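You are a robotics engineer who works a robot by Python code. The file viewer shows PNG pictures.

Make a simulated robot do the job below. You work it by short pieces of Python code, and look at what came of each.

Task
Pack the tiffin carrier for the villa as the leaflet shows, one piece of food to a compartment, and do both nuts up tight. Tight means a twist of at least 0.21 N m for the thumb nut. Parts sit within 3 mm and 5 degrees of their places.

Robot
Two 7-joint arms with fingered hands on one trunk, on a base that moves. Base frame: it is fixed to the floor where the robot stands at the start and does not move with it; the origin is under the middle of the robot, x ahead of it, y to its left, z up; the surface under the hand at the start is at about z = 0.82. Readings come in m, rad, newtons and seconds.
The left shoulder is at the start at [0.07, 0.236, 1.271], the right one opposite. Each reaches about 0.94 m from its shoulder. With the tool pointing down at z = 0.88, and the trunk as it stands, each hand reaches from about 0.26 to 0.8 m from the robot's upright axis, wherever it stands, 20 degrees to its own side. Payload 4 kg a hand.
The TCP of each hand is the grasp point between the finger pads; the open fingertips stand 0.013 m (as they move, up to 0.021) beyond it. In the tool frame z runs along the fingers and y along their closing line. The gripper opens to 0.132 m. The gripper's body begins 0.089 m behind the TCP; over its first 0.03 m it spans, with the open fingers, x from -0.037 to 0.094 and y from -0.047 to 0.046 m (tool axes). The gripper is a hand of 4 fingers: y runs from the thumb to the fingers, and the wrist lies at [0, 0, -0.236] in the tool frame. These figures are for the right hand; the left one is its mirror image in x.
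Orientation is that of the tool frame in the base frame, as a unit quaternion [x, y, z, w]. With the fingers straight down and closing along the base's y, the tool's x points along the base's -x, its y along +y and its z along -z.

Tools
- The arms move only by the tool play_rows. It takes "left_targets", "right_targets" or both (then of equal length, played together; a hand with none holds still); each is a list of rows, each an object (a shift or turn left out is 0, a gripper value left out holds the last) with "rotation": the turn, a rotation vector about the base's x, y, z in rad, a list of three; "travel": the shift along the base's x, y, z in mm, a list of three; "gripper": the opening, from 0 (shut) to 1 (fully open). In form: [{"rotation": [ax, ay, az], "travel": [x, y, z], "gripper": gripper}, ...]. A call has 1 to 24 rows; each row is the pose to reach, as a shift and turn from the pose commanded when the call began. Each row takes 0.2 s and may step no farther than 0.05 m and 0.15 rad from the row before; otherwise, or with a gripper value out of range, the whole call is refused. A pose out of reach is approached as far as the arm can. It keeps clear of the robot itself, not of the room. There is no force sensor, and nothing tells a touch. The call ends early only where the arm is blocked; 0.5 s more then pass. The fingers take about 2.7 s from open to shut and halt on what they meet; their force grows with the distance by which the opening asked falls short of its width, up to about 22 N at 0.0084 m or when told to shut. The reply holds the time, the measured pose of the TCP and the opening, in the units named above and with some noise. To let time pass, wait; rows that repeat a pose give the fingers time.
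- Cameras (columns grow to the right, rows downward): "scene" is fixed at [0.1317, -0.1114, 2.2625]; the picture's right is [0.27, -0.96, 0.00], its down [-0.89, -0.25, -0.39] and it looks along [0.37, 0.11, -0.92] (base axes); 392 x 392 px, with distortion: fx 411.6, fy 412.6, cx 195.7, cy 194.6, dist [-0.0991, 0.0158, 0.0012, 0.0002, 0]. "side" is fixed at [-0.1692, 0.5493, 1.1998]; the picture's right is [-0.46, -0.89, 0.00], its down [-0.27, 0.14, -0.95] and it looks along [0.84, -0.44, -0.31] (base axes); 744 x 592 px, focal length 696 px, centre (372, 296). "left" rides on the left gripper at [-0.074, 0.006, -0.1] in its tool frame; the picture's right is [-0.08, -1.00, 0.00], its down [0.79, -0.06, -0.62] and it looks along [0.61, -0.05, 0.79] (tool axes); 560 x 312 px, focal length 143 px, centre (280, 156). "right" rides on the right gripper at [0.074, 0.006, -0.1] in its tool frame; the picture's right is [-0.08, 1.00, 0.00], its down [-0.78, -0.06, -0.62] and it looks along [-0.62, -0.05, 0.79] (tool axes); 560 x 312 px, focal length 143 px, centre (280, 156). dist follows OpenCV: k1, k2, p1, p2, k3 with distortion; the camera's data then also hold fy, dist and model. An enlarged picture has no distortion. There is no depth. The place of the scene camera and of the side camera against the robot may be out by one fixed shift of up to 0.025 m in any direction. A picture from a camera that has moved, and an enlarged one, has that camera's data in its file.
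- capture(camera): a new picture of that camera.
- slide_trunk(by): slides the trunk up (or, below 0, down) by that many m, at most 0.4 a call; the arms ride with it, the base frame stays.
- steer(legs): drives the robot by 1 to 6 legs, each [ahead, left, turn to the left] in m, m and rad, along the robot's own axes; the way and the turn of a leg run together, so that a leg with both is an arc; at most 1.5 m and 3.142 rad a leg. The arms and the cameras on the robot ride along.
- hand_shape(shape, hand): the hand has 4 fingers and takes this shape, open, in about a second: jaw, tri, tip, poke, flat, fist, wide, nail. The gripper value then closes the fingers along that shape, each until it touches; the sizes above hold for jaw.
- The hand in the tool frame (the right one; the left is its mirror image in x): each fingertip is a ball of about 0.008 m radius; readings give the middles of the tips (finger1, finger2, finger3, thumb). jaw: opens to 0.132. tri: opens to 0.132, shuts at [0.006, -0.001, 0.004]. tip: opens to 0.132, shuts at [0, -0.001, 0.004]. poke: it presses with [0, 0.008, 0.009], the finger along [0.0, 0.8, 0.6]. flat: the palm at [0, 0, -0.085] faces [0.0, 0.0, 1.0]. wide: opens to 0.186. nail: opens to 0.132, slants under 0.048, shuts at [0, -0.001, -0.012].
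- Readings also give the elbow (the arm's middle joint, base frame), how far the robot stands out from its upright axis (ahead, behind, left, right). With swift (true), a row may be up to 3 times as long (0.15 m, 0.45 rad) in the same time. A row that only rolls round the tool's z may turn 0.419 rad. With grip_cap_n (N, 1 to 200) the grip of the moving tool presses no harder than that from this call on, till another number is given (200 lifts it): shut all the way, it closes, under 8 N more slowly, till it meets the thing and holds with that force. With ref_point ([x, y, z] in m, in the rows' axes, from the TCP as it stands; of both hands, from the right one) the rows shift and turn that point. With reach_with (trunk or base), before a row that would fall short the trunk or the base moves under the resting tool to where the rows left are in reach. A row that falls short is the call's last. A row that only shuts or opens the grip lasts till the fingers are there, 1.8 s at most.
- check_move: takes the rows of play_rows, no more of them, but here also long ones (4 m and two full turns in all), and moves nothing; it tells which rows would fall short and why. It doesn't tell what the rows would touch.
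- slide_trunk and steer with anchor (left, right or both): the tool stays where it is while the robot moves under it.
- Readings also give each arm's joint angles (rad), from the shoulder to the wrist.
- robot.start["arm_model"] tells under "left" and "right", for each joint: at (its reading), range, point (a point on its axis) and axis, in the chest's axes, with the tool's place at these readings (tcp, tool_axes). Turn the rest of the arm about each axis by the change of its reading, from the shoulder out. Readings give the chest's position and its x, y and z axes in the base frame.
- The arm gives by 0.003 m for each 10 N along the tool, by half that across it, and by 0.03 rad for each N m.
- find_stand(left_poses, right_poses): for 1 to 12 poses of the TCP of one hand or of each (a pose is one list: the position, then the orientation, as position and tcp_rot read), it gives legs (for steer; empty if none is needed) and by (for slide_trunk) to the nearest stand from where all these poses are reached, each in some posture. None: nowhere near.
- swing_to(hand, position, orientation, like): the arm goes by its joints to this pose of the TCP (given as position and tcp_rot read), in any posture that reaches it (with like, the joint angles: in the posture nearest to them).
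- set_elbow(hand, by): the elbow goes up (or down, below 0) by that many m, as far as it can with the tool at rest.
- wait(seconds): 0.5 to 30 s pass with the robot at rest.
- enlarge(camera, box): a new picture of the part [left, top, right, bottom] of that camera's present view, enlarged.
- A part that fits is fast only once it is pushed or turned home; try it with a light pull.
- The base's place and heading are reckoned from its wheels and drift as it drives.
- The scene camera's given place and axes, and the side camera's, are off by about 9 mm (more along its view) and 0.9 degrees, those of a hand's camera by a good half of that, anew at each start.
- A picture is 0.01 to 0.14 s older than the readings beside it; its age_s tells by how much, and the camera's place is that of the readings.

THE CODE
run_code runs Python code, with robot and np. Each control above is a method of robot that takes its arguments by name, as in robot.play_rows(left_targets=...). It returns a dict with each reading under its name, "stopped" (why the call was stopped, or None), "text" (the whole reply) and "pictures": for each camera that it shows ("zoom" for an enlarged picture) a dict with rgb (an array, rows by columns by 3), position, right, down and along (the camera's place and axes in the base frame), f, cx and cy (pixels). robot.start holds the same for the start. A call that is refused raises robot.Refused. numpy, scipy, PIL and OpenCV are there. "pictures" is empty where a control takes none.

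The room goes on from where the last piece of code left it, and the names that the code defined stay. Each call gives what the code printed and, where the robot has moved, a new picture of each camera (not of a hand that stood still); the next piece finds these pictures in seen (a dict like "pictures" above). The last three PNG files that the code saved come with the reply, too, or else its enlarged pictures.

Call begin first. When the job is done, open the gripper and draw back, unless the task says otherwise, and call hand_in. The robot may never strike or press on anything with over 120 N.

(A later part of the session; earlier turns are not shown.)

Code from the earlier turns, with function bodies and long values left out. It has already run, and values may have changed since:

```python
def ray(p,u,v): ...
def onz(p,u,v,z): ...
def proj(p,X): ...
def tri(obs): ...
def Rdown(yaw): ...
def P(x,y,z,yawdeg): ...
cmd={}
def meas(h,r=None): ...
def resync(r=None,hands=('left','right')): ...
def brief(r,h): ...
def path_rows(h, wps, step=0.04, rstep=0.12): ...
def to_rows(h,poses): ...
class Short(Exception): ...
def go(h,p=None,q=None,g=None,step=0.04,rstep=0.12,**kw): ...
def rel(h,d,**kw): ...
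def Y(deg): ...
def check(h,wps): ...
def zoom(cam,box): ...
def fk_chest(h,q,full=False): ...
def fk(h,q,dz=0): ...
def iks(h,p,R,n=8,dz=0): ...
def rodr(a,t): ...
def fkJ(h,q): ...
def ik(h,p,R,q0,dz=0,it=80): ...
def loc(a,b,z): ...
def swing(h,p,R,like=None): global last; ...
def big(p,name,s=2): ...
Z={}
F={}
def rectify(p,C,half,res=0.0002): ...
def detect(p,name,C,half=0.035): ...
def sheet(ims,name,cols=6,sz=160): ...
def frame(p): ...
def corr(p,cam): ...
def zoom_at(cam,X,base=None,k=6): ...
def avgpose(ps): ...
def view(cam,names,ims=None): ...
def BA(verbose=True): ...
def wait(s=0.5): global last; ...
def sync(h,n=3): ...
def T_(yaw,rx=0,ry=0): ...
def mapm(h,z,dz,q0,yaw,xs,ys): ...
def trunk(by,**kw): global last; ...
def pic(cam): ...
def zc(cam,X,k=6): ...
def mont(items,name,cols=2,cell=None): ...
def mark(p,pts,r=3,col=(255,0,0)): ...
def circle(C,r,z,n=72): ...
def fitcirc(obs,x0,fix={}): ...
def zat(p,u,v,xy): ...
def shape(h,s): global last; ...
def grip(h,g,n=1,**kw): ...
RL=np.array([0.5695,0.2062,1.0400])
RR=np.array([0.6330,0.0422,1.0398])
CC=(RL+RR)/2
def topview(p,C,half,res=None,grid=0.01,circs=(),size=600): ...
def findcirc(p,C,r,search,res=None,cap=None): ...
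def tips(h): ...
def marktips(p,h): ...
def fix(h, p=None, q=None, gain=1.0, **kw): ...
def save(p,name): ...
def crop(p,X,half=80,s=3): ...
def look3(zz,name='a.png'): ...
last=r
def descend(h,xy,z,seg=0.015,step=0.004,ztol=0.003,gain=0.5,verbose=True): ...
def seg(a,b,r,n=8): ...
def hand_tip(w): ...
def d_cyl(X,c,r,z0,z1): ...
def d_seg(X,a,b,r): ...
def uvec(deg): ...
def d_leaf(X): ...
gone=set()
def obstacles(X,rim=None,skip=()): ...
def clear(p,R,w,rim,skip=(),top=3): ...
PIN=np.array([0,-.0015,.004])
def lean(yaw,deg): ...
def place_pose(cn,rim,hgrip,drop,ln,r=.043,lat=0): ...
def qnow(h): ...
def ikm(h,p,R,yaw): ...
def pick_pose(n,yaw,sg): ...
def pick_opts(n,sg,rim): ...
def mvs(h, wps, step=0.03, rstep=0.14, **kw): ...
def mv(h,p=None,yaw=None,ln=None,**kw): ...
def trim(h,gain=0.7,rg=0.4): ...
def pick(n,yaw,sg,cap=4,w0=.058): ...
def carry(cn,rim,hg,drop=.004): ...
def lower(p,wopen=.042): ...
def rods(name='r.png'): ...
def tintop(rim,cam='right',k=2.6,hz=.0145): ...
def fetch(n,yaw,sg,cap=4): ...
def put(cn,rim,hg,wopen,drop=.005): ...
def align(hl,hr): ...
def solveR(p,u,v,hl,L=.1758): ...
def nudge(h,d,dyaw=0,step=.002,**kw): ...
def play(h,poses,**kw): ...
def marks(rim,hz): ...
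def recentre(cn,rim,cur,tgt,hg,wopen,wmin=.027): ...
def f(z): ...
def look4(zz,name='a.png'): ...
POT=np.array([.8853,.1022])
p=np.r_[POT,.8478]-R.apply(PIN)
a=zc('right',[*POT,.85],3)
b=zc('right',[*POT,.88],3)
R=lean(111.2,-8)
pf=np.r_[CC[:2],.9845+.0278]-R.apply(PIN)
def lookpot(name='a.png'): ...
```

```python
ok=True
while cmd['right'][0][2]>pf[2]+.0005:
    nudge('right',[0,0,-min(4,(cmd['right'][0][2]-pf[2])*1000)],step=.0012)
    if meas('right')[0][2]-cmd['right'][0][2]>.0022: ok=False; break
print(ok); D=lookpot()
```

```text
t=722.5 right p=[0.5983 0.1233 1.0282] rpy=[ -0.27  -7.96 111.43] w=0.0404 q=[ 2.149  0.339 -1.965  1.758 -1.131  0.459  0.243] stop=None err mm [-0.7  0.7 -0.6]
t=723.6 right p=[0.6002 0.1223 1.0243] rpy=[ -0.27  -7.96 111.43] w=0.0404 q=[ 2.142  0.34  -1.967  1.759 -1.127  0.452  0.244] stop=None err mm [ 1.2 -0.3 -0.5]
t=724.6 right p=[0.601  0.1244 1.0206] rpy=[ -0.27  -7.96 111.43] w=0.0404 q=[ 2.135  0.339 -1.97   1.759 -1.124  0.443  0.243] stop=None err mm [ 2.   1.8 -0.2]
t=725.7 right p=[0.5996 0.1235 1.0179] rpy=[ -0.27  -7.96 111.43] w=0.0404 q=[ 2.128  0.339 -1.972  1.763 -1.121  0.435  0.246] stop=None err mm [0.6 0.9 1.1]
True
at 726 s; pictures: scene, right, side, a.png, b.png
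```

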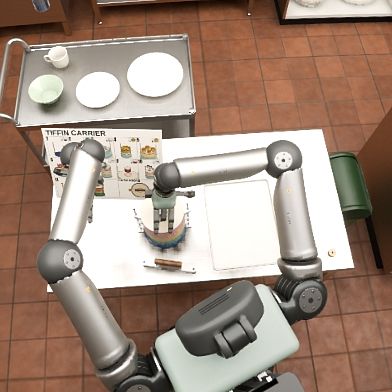

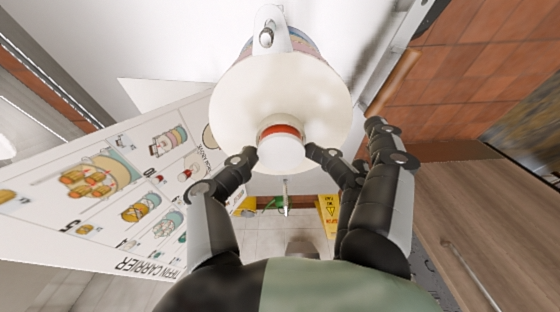

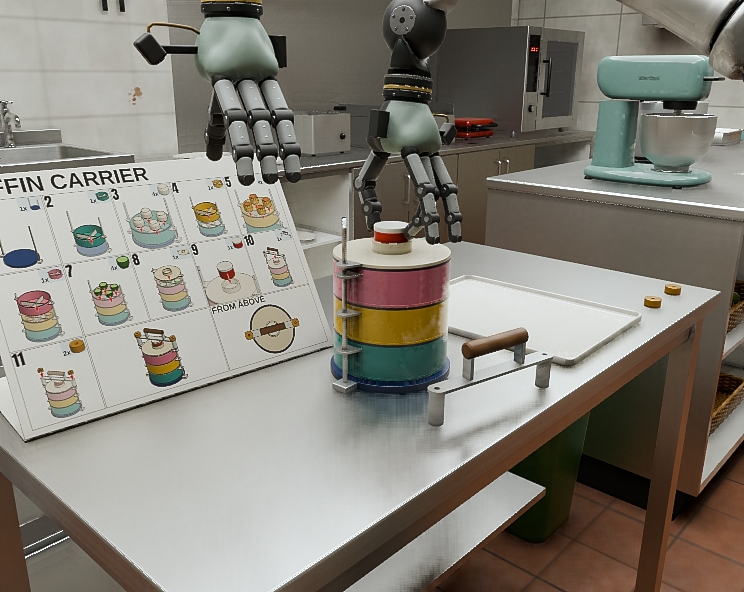

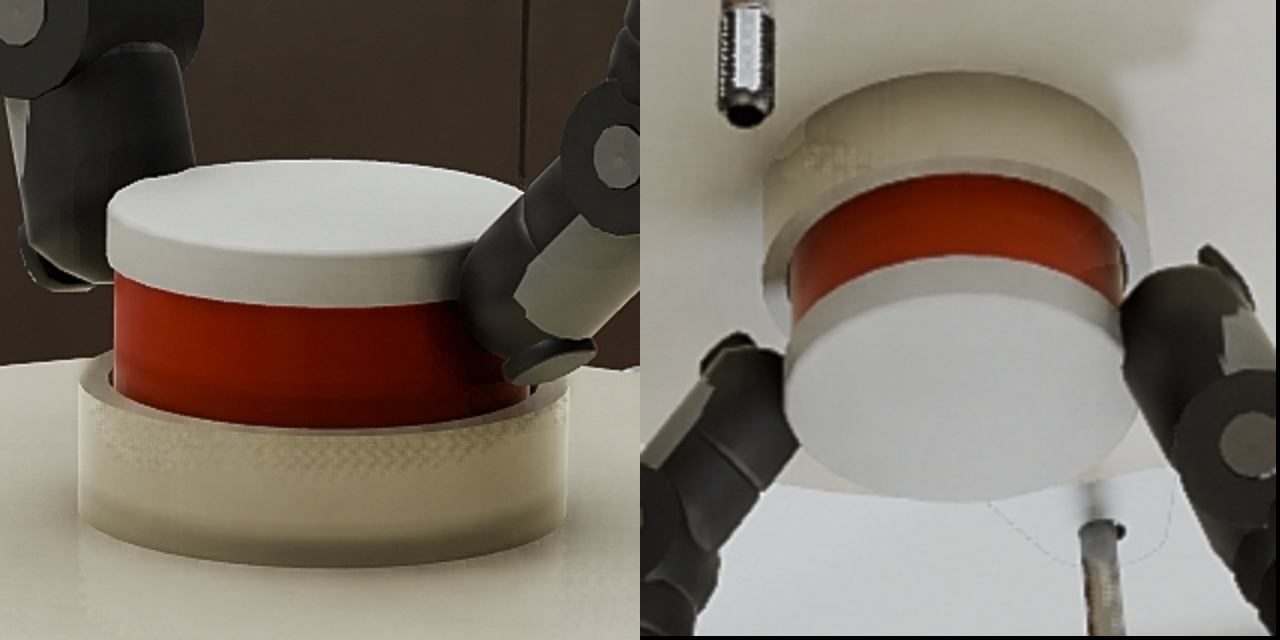

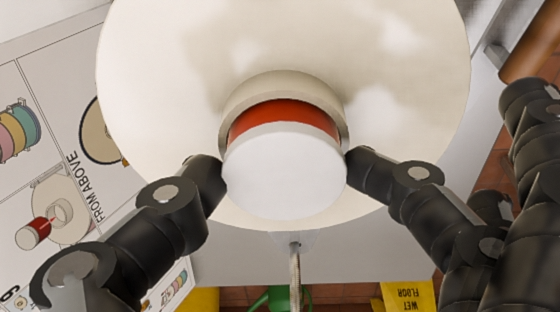

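```python
grip('right',.056/.132,2); print(last['right_grip_width'])
rel('right',[0,0,.03],step=.008,verbose=False)
mv('right',[CC[0],CC[1],1.09],verbose=False)
ps=zc('side',[CC[0],CC[1],1.0],5); save(mark(ps,circle(CC,.0225,1.0165,36),1.2),'b.png')
mv('left',[.42,.42,1.12],90)
trunk(0.16)
shape('right','jaw'); grip('right',.04/.132,grip_cap_n=15)
HC=(F['HL']+F['HR'])/2; tha=np.degrees(np.arctan2(*(F['HL']-F['HR'])[1::-1])); print(HC,tha)
mvs('right',[([HC[0],HC[1],1.12],tha,0),([HC[0],HC[1],.96],None,None)])
Z['h_s']=zc('side',HC+[0,0,.01],4.5); Z['h_r']=zc('right',HC,2)
mont([Z['h_s'],Z['h_r']],'a.png')
```

```text
0.055
t=731.2 left p=[0.4202 0.4204 1.119 ] rpy=[-0.24 -0.08 90.  ] w=0.1703 q=[ 2.407  0.48  -2.423  1.379 -1.353  0.77  -1.639] stop=None err mm [ 0.2  0.4 -1. ]
chest [0.1849, -0.1996, 1.3728] None
[0.4565 0.0644 0.8635] 97.06758048596672
t=742.1 right p=[0.4553 0.0633 0.9605] rpy=[-0.08  0.09 96.97] w=0.041 q=[ 1.749  0.047 -2.093  1.946 -1.035 -0.017  0.89 ] stop=None err mm [-1.2 -1.1  0.5]
at 742 s; pictures: scene, right, left, side, b.png, a.png
```

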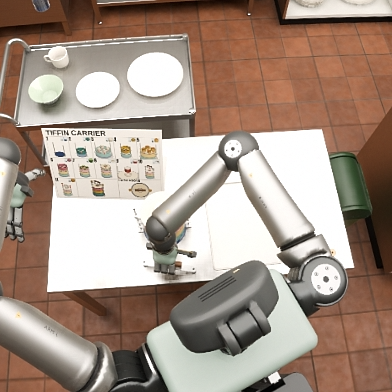

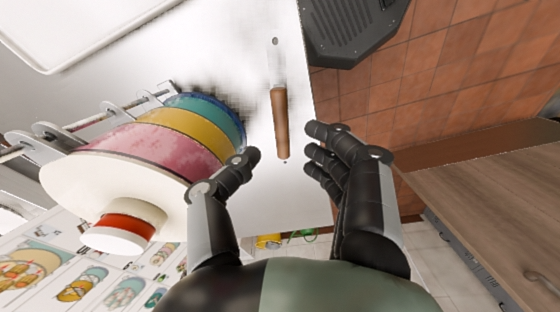

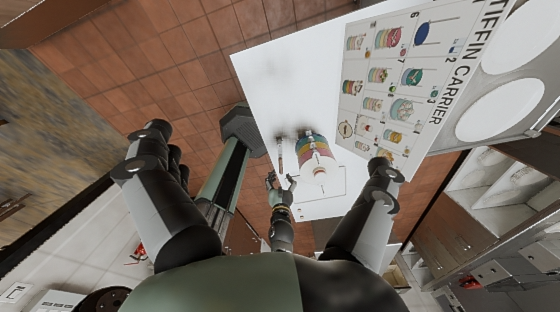

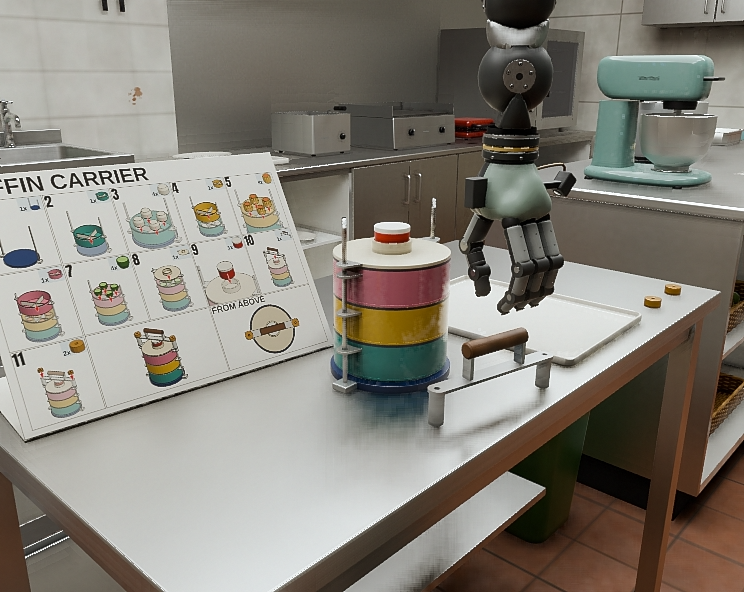

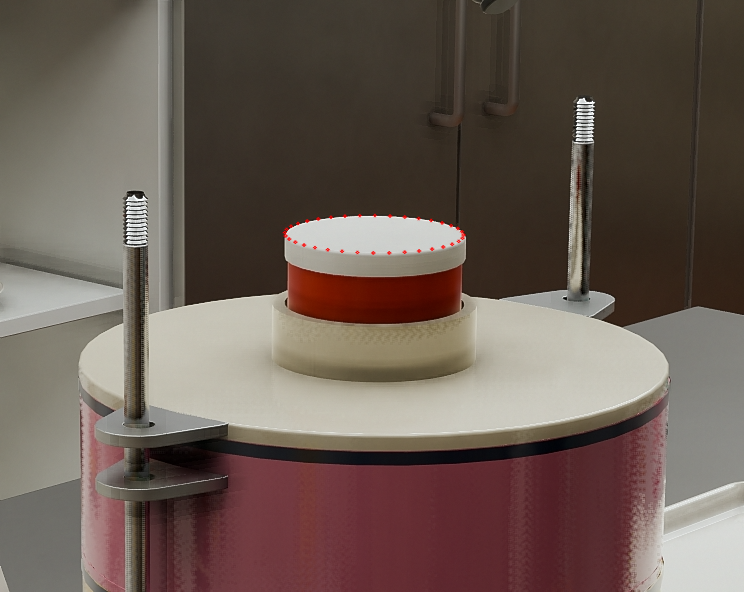

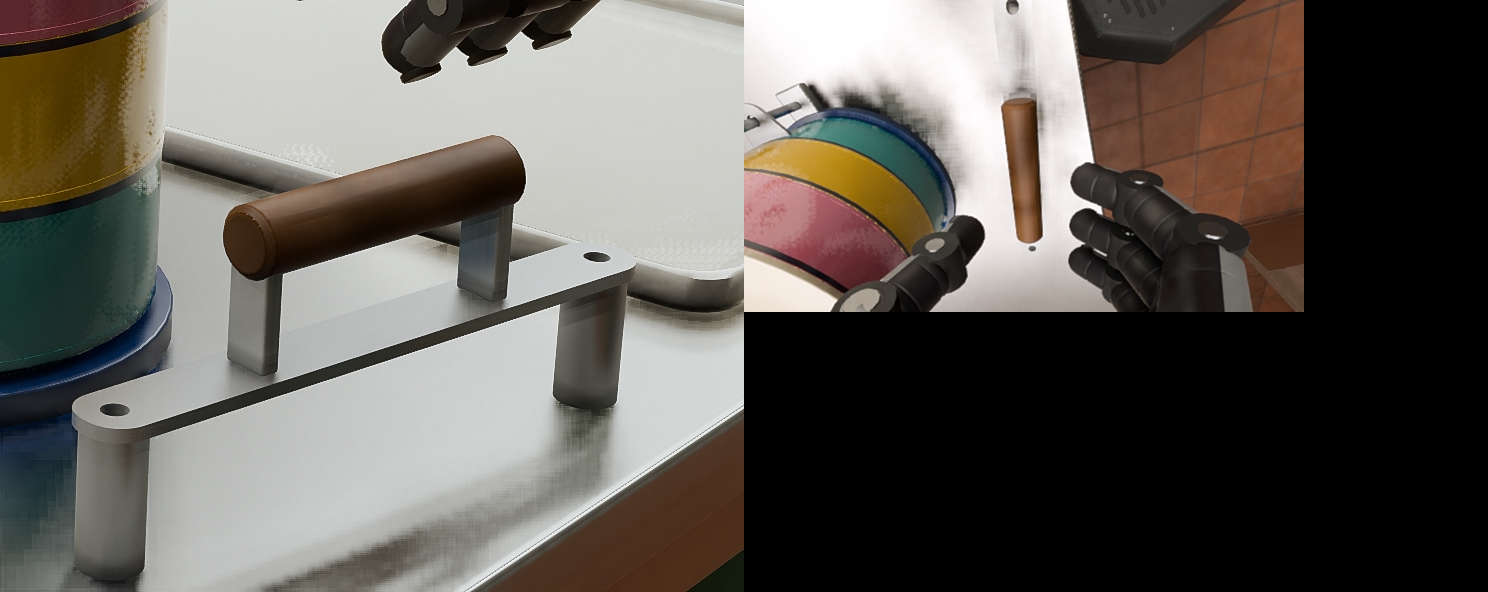

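```python
def onplane(p,u,v,P_,n):
    o,d=ray(p,u,v); return o+d*((np.array(P_)-o)@n)/(d@n)
nrm=uvec(tha+90); e0=onplane(Z['h_s'],245,241,HC,nrm); print(e0,(e0-HC)@uvec(tha))
print('hole',onz(Z['h_s'],115,410,.8636),onz(Z['h_s'],597,257,.8636),np.linalg.norm(onz(Z['h_s'],100,410,.8636)-onz(Z['h_s'],130,410,.8636)))
zw=e0[2]
off=Y(tha).apply([0,-.0012,0])
p=np.r_[HC[:2],zw+.0042]-off
trim('right'); mv('right',p+[0,0,.025],step=.012,verbose=False)
trim('right',.6); mv('right',p,step=.007)
trim('right',.5); mv('right',p); wait(.5)
a=zc('side',HC+[0,0,.01],4.5); b=zc('right',HC+[0,0,.02],2); mont([marktips(a,'right'),b],'a.png')
```

```text
[0.4508 0.1106 0.8994] 0.04656861367057681
hole [0.4454 0.1517 0.8636] [ 0.4671 -0.0228  0.8636] 0.007487113900090019
t=744.2 right p=[0.456  0.0634 0.9024] rpy=[-0.08  0.09 96.97] w=0.041 q=[ 1.63   0.012 -2.166  1.841 -0.984 -0.098  0.827] stop=None err mm [ 0.7 -0.8 -1.2]
t=744.5 right p=[0.4559 0.0634 0.9025] rpy=[-0.08  0.09 96.97] w=0.041 q=[ 1.63   0.012 -2.166  1.841 -0.984 -0.098  0.827] stop=None err mm [ 0.6 -0.8 -1.1]
at 745 s; pictures: scene, right, side, a.png
```

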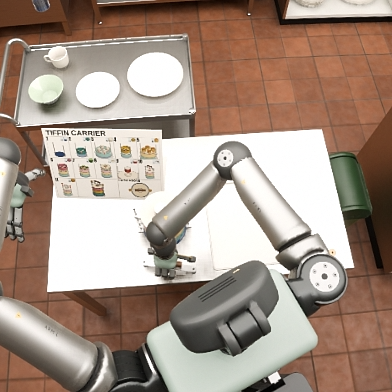

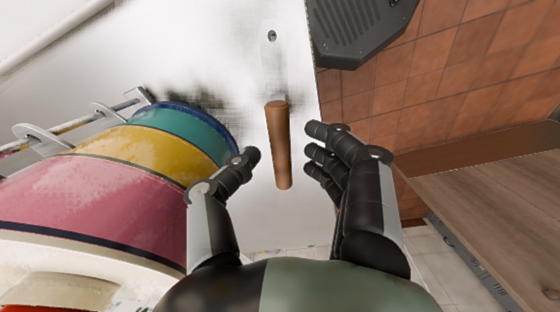

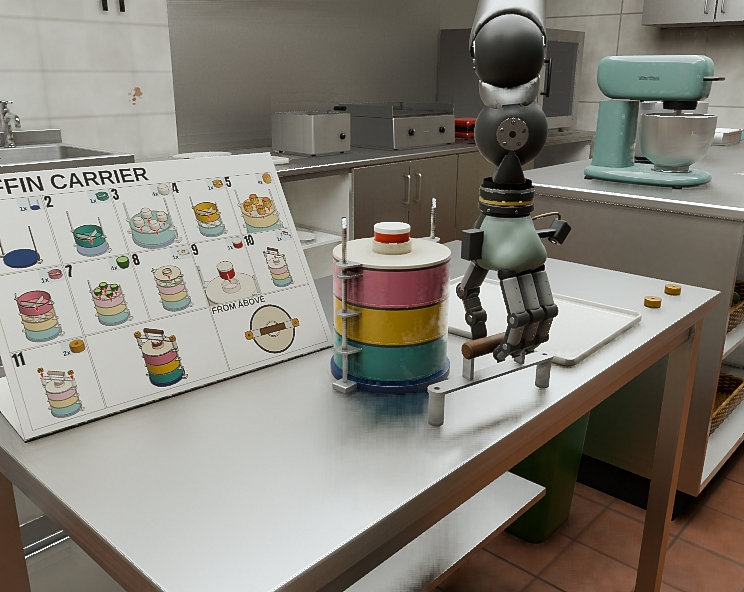

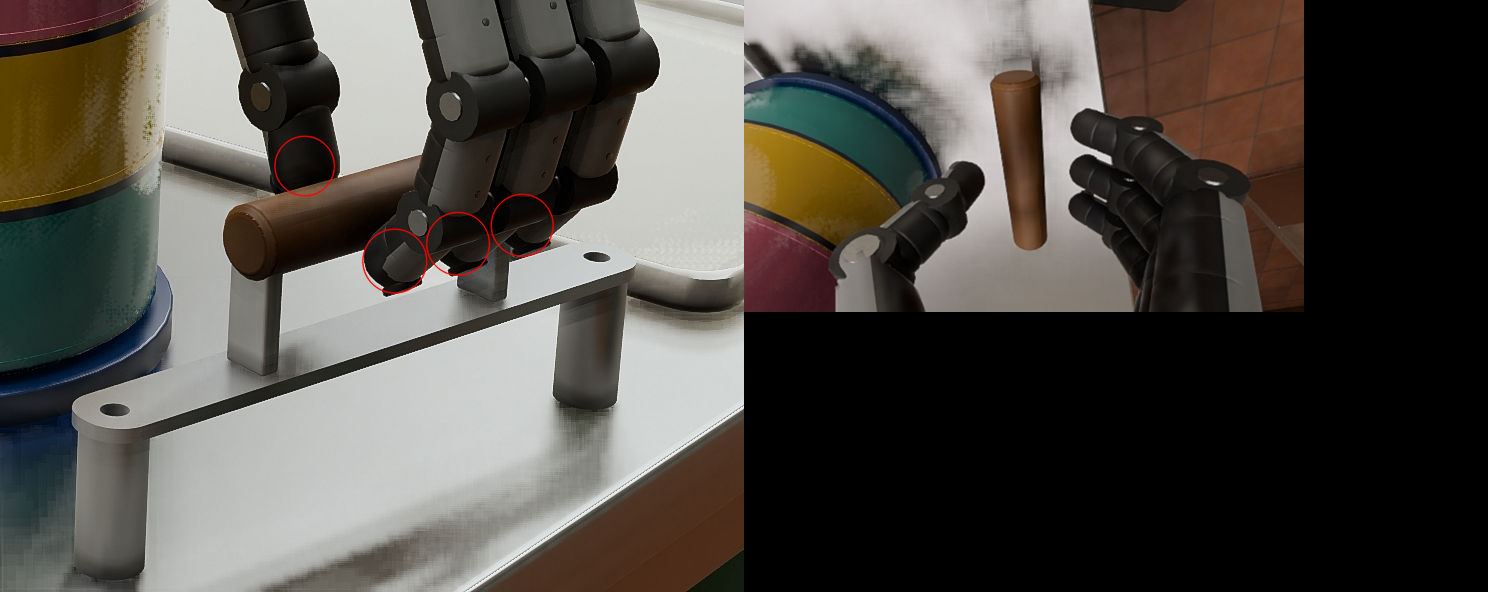

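```python
grip('right',.027/.132,1,grip_cap_n=12)
grip('right',.03,4); print(last['right_grip_width'],last['right_fingertips'])
a=zc('side',HC+[0,0,.01],4.2)
rel('right',[0,0,.025],step=.005); print(last['right_grip_width'],last['right_fingertips'])
gone.add('handle')
b=zc('side',HC+[0,0,.02],4.2); mont([a,b],'a.png')
```

```text
0.0169 [[0.0231, 0.0149, 0.0052], [0.0003, 0.015, 0.0051], [-0.0226, 0.0147, 0.0048], [-0.0006, -0.0178, 0.0028]]
t=749.2 right p=[0.4554 0.0641 0.9297] rpy=[-0.08  0.09 96.97] w=0.0169 q=[ 1.677  0.024 -2.142  1.881 -1.002 -0.068  0.853] stop=None err mm [ 0.1 -0.1  1.1]
0.0169 [[0.0231, 0.0149, 0.0052], [0.0003, 0.015, 0.0051], [-0.0226, 0.0147, 0.0048], [-0.0006, -0.0178, 0.0028]]
at 749 s; pictures: scene, right, side, a.png
```

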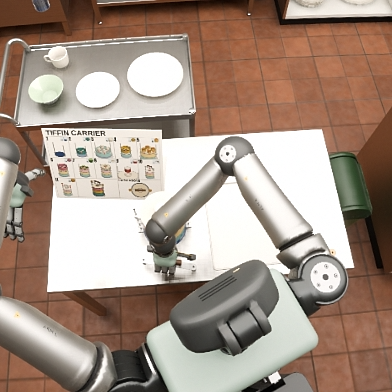

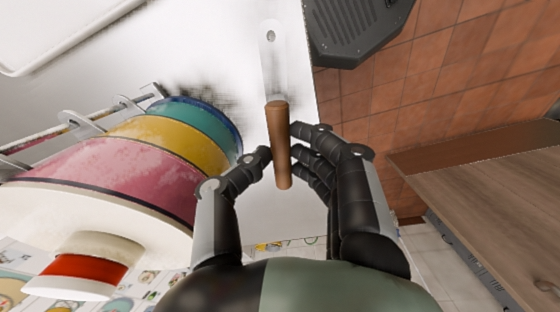

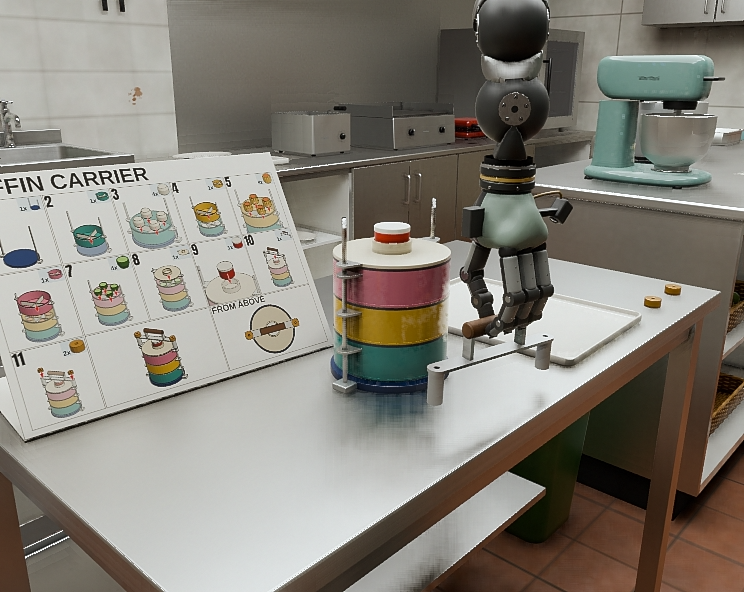

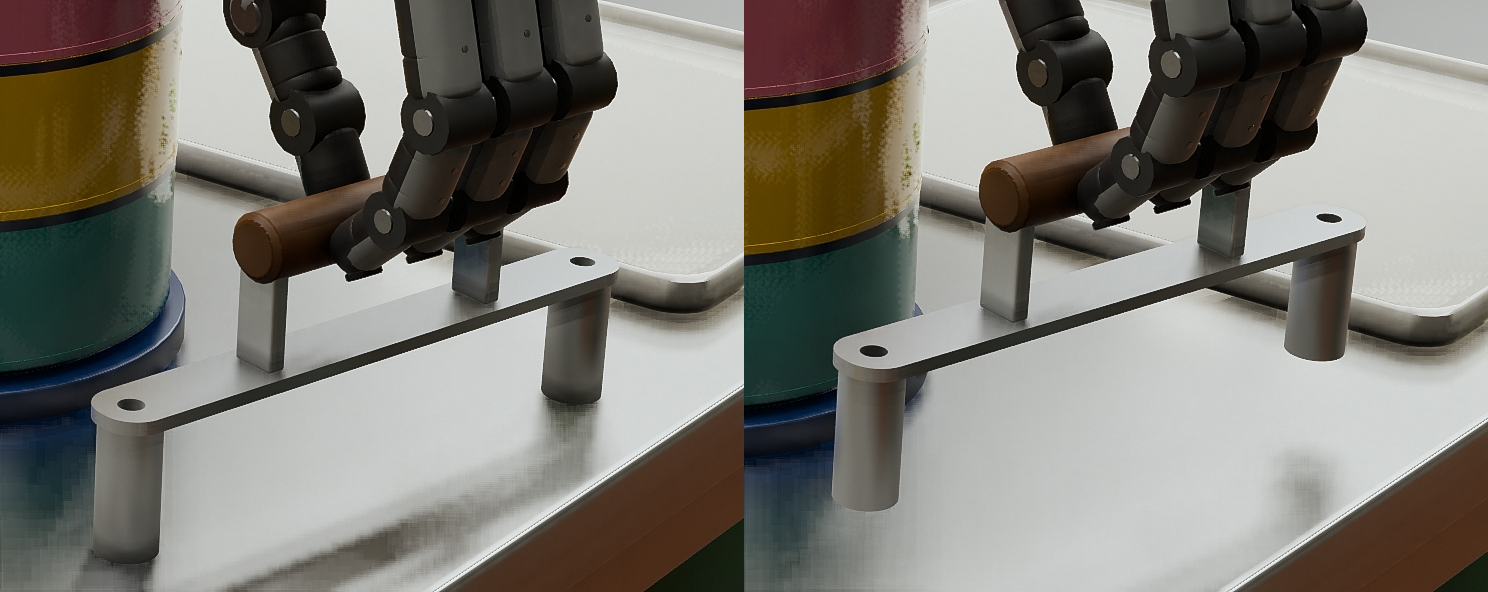

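```python
off=Y(111.2).apply([0,-.0012,0]); pc=np.r_[CC[:2],1.15]-off
mvs('right',[([HC[0]+.01,HC[1],1.15],None,None),(pc,111.17,None)],step=.025,rstep=.08)
mv('left',[*(RL[:2]+uvec(111.2)[:2]*.13),1.12],111.2)
trim('right'); mv('right',np.r_[pc[:2],1.14],step=.005,verbose=False)
trim('right',.4); mv('right',np.r_[pc[:2],1.131],step=.005); wait(.7)
def lookh(zz,name='a.png'):
    A=[RL[0],RL[1],zz];B=[RR[0],RR[1],zz]
    d={'s':crop(zc('side',A),A,160,2),'t':crop(zc('side',B),B,160,2),'l':crop(zc('left',A,6),A,106,3),'r':crop(zc('right',[B[0],B[1],zz+.02],6),[B[0],B[1],zz+.02],106,3)}
    up=[0,0,.05]
    mont([mark(d['s'],[RL,RL+up]),mark(d['t'],[RR,RR+up]),mark(d['l'],[RL,RL+up]),mark(d['r'],[RR,RR+up])],name,2); return d
D=lookh(1.064)
```

```text
t=752.7 right p=[0.6007 0.1241 1.1505] rpy=[ -0.54  -0.23 110.94] w=0.0174 q=[ 2.091  0.211 -2.025  1.663 -1.185  0.463  0.225] stop=None err mm [0.6 0.3 0.5]
t=754.5 left p=[0.5226 0.3263 1.1213] rpy=[  0.42  -0.41 111.28] w=0.1703 q=[ 2.028  0.353 -2.183  1.443 -1.194  0.475 -0.887] stop=None err mm [ 0.1 -1.1  1.3]
t=756.3 right p=[0.6    0.1237 1.1309] rpy=[ -0.06  -0.32 111.03] w=0.0174 q=[ 2.061  0.204 -2.049  1.669 -1.15   0.436  0.241] stop=None err mm [-0.1 -0.1 -0.1]
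at 757 s; pictures: scene, right, left, side, a.png
```

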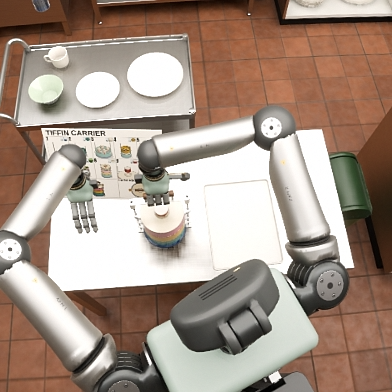

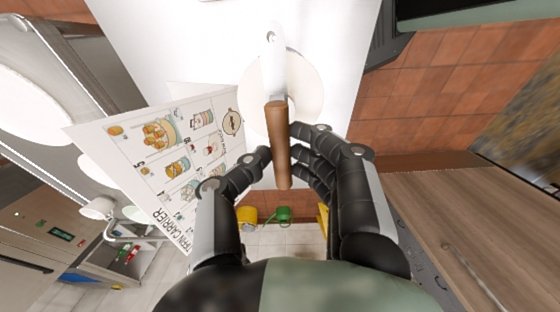

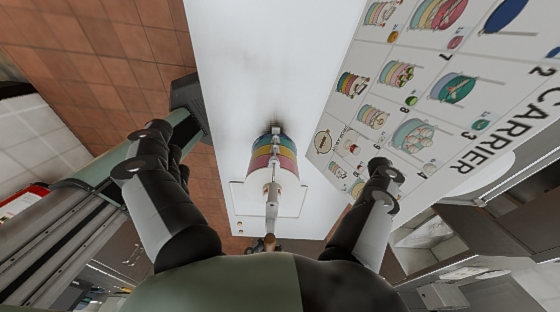

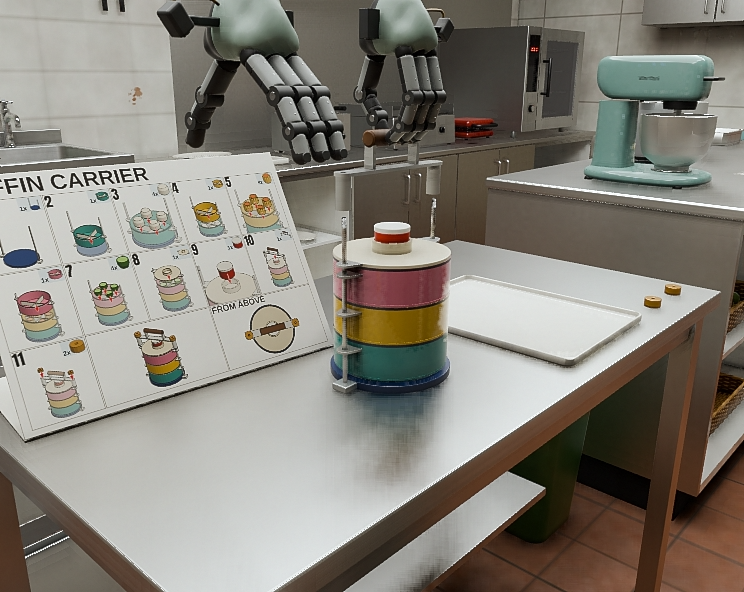

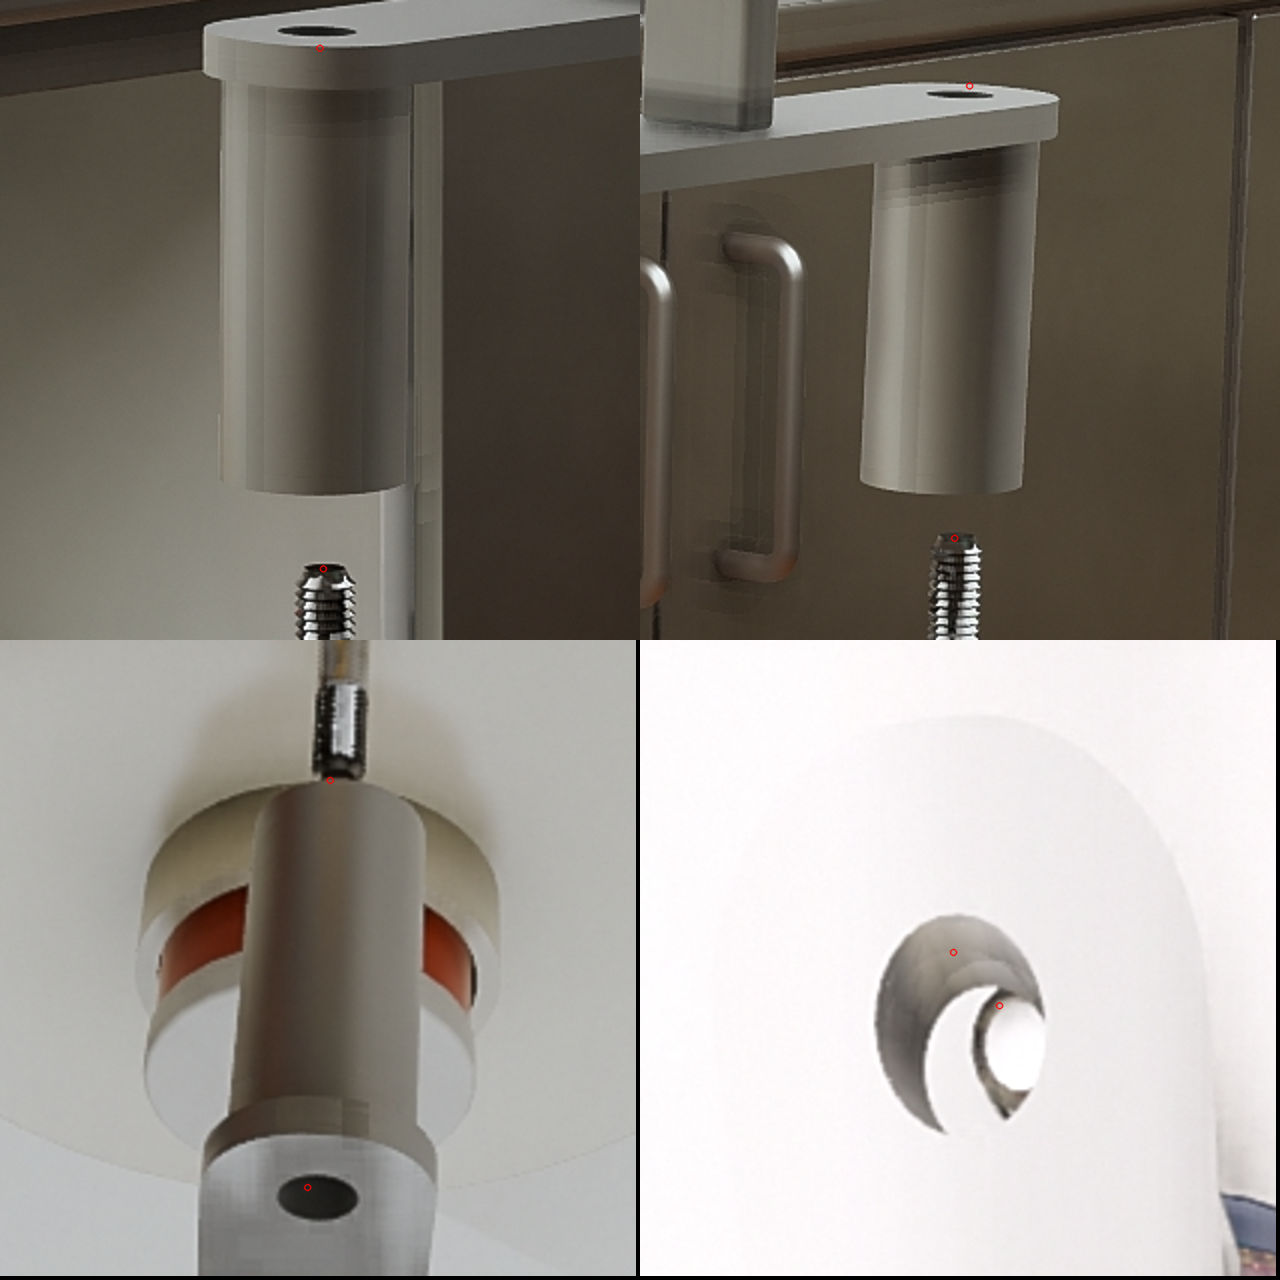

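```python
tl_,e1=tri([(D['s'],317-2.5,31),(D['l'],318-9,557)]); bl_,e2=tri([(D['s'],313.5-2.5,482),(D['l'],341-9,192)])
tr_,e3=tri([(D['t'],320-.5,94),(D['r'],320-23,390-39)]); print(e1,e2,e3)
print('topL',(tl_-RL)*1000,'botL',(bl_-RL)*1000,'topR',(tr_-RR)*1000,'d',np.linalg.norm(tl_-tr_), 'len',np.linalg.norm(tl_-bl_))
tilt=np.degrees(np.arcsin((tl_-tr_)[2]/.176)); print('tilt',tilt)
print(lean(111.2,1).apply([-.088,0,0]))
```

```text
[np.float64(8.477665783904039e-05), np.float64(8.477665783885918e-05)] [np.float64(9.864891054579939e-05), np.float64(9.864891054593308e-05)] [np.float64(0.00015387117473842694), np.float64(0.0001538711747384505)]
topL [-0.1402  0.7113 51.5472] botL [-0.1049  1.413   8.482 ] topR [ 0.3711  1.281  49.0815] d 0.17553925413436886 len 0.04307092229171626
tilt 0.8678247960570257
[-0.0318  0.082  -0.0015]
at 757 s; pictures: none, as the robot has not moved
```

```python
mv('right',cmd['right'][0]+np.array([-.5,-.5,-4])/1000,None,0.85,step=.002); wait(.8)
D=lookh(1.062)
```

```text
t=757.8 right p=[0.6001 0.1222 1.1285] rpy=[  0.31   0.77 111.35] w=0.0174 q=[ 2.058  0.188 -2.058  1.653 -1.159  0.449  0.225] stop=None err mm [ 0.5 -1.1  1.5]
at 759 s; pictures: scene, right, side, a.png
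```

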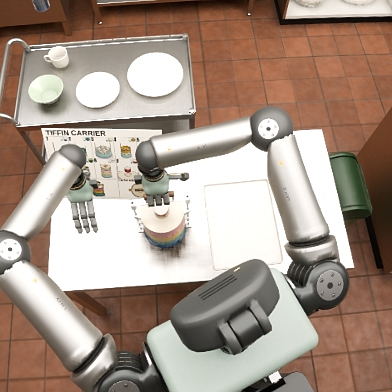

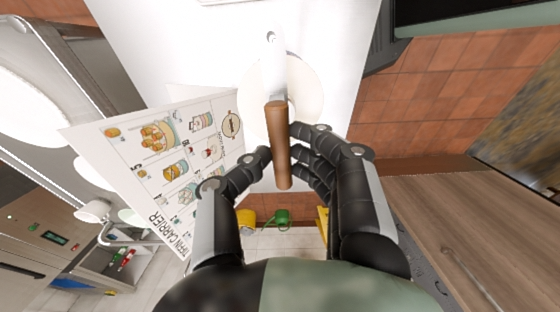

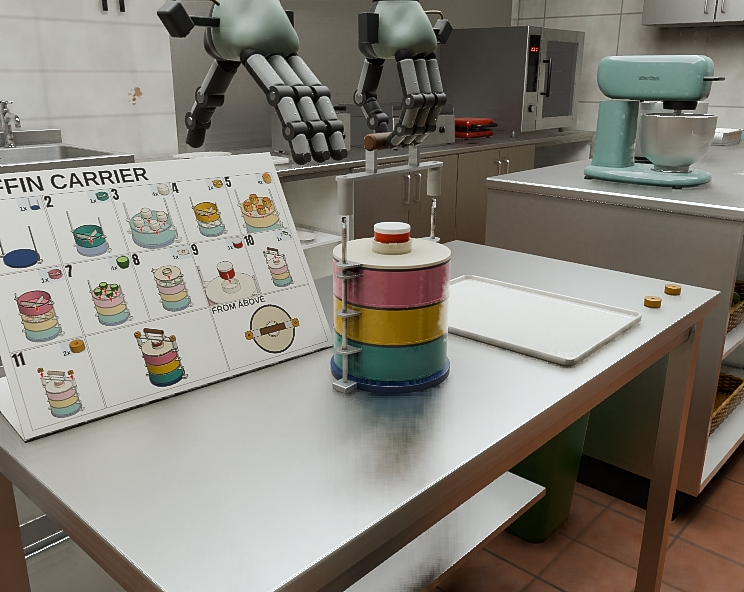

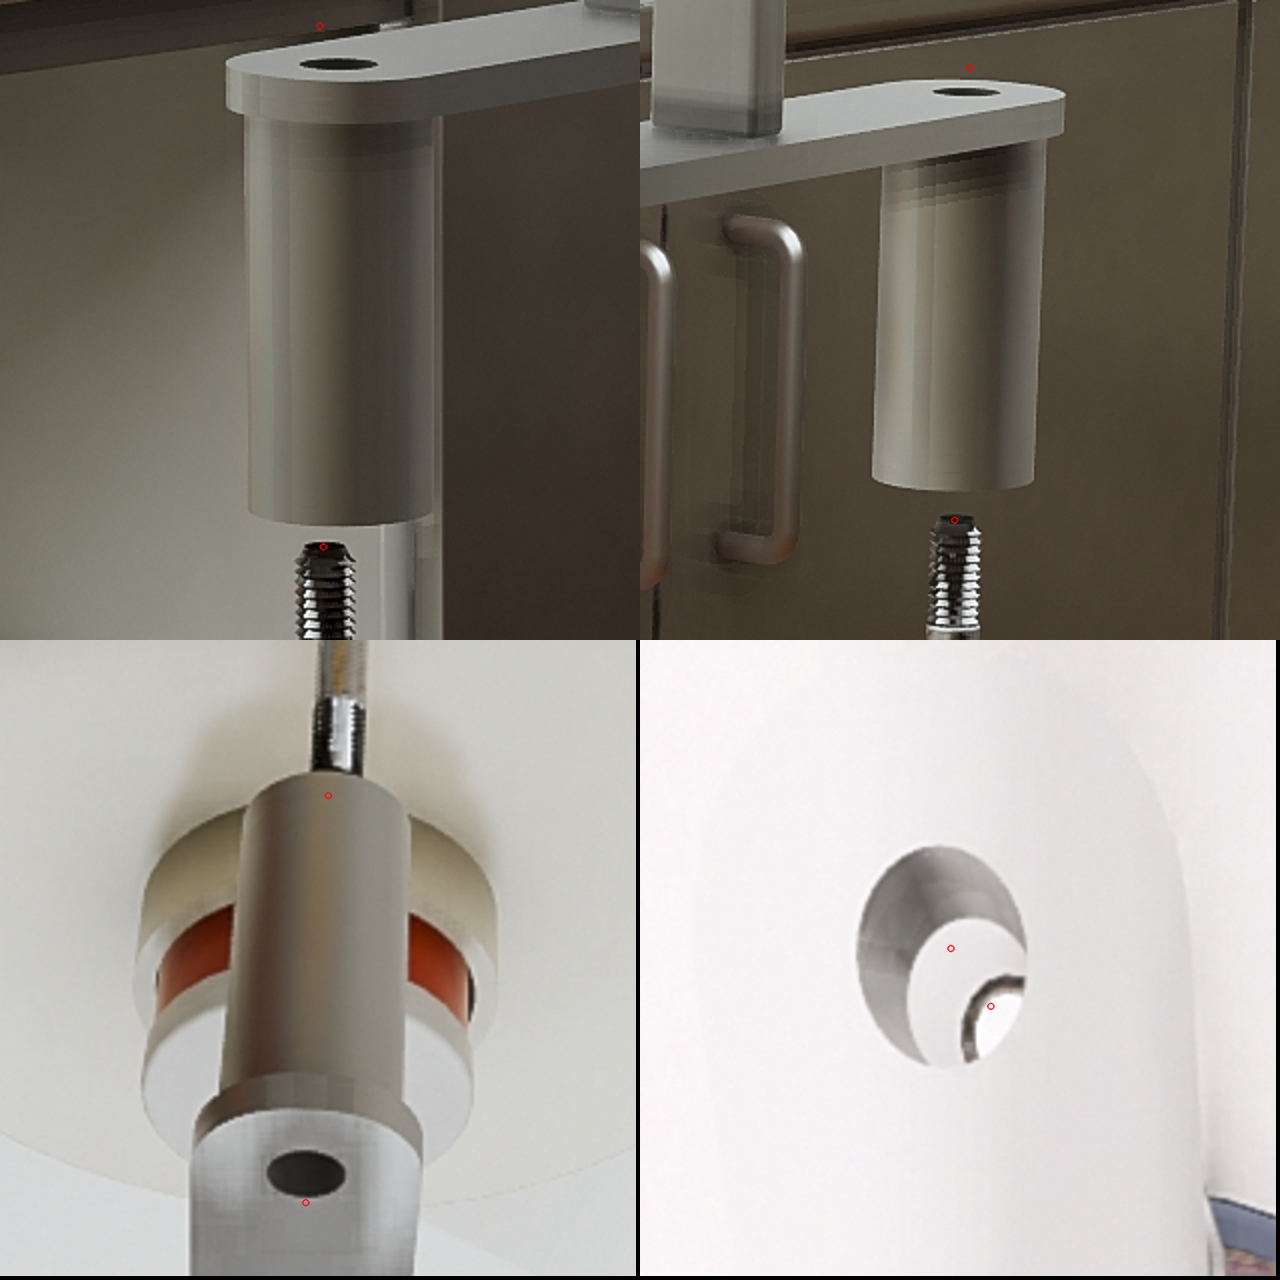

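```python
tl_,e1=tri([(D['s'],339-2.5,64),(D['l'],306-9,534)]); bl_,e2=tri([(D['s'],340.5-2.5,513),(D['l'],327-9,187)])
tr_,e3=tri([(D['t'],326-.5,92),(D['r'],302-21,317-29)]); print(e1,e2,e3)
print('topL',(tl_-RL)*1000,'botL',(bl_-RL)*1000,'topR',(tr_-RR)*1000,'d',np.linalg.norm(tl_-tr_))
br_=tr_+(bl_-tl_); c1,a1=align(bl_,br_)
nudge('right',[*(-c1*1000*.9),-1.5],-a1*.8); wait(.8)
D=lookh(1.061)
```

```text
[np.float64(6.085184088380716e-05), np.float64(6.085184088372002e-05)] [np.float64(0.00010672568085385354), np.float64(0.00010672568085398909)] [np.float64(7.286539498530557e-05), np.float64(7.28653949853438e-05)]
topL [-0.522  -1.396  46.3039] botL [-0.3503 -1.4808  3.2582] topR [ 1.5658 -0.4469 47.1151] d 0.17574904227144925
L [-0.35 -1.48  3.26] R [ 1.74 -0.53  4.07] dist 175.75 centre [ 0.69 -1.01] turn 0.75
t=759.3 right p=[0.5989 0.1237 1.1251] rpy=[ -0.08   0.92 110.62] w=0.0174 q=[ 2.053  0.183 -2.056  1.651 -1.161  0.442  0.243] stop=None err mm [-0.1 -0.5 -0.4]
at 760 s; pictures: scene, side, a.png
```

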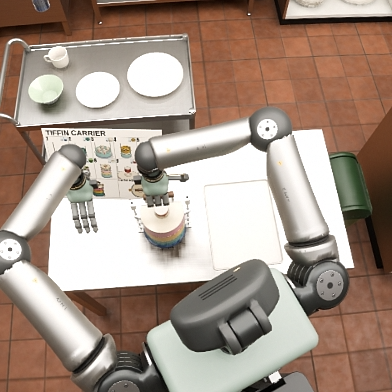

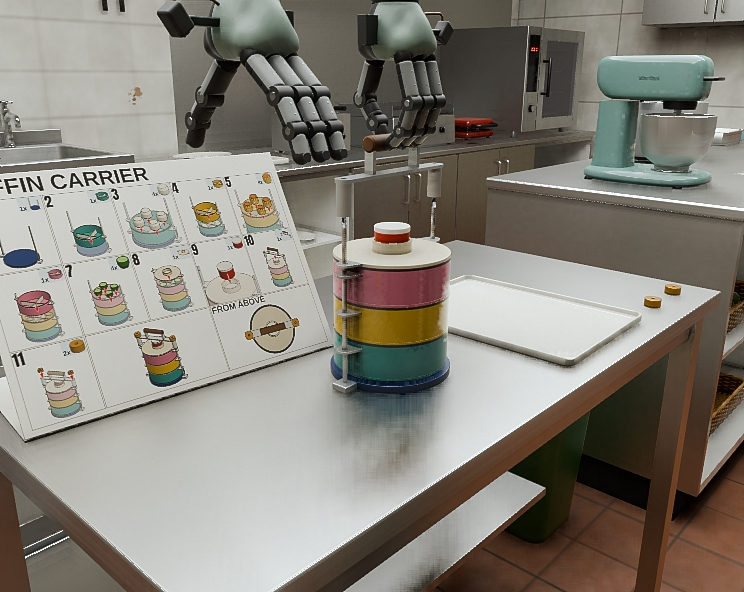

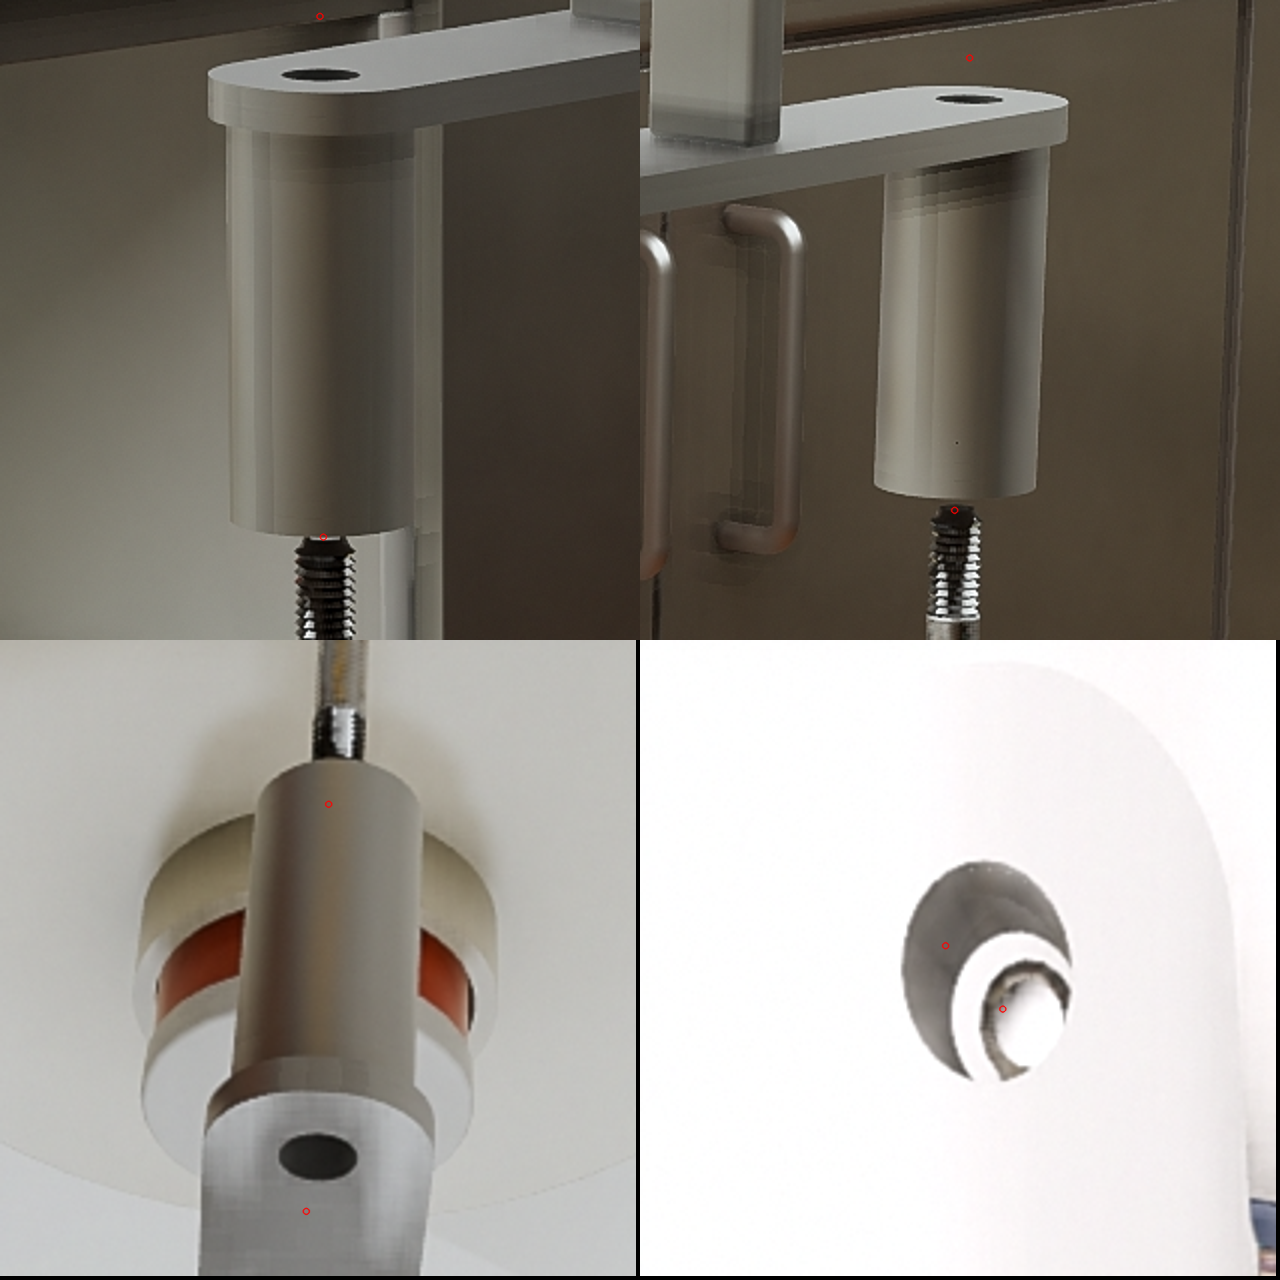

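```python
ok=True; xs_=[]
for i in range(7):
    nudge('right',[0,0,-3],step=.001,verbose=False); mp=meas('right')[0]; xs_.append(mp[:2]); print(mp,round((mp[2]-cmd['right'][0][2])*1000,1))
    if mp[2]-cmd['right'][0][2]>.0022: ok=False; break
print(ok); D=lookh(1.045)
```

```text
[0.5987 0.124  1.1223] -0.2
[0.599  0.1242 1.119 ] -0.5
[0.5984 0.124  1.117 ] 0.5
[0.5989 0.1241 1.113 ] -0.5
[0.5992 0.1237 1.1114] 0.9
[0.5971 0.1243 1.1087] 1.2
[0.598  0.1257 1.1077] 3.2
False
at 766 s; pictures: scene, right, side, a.png
```

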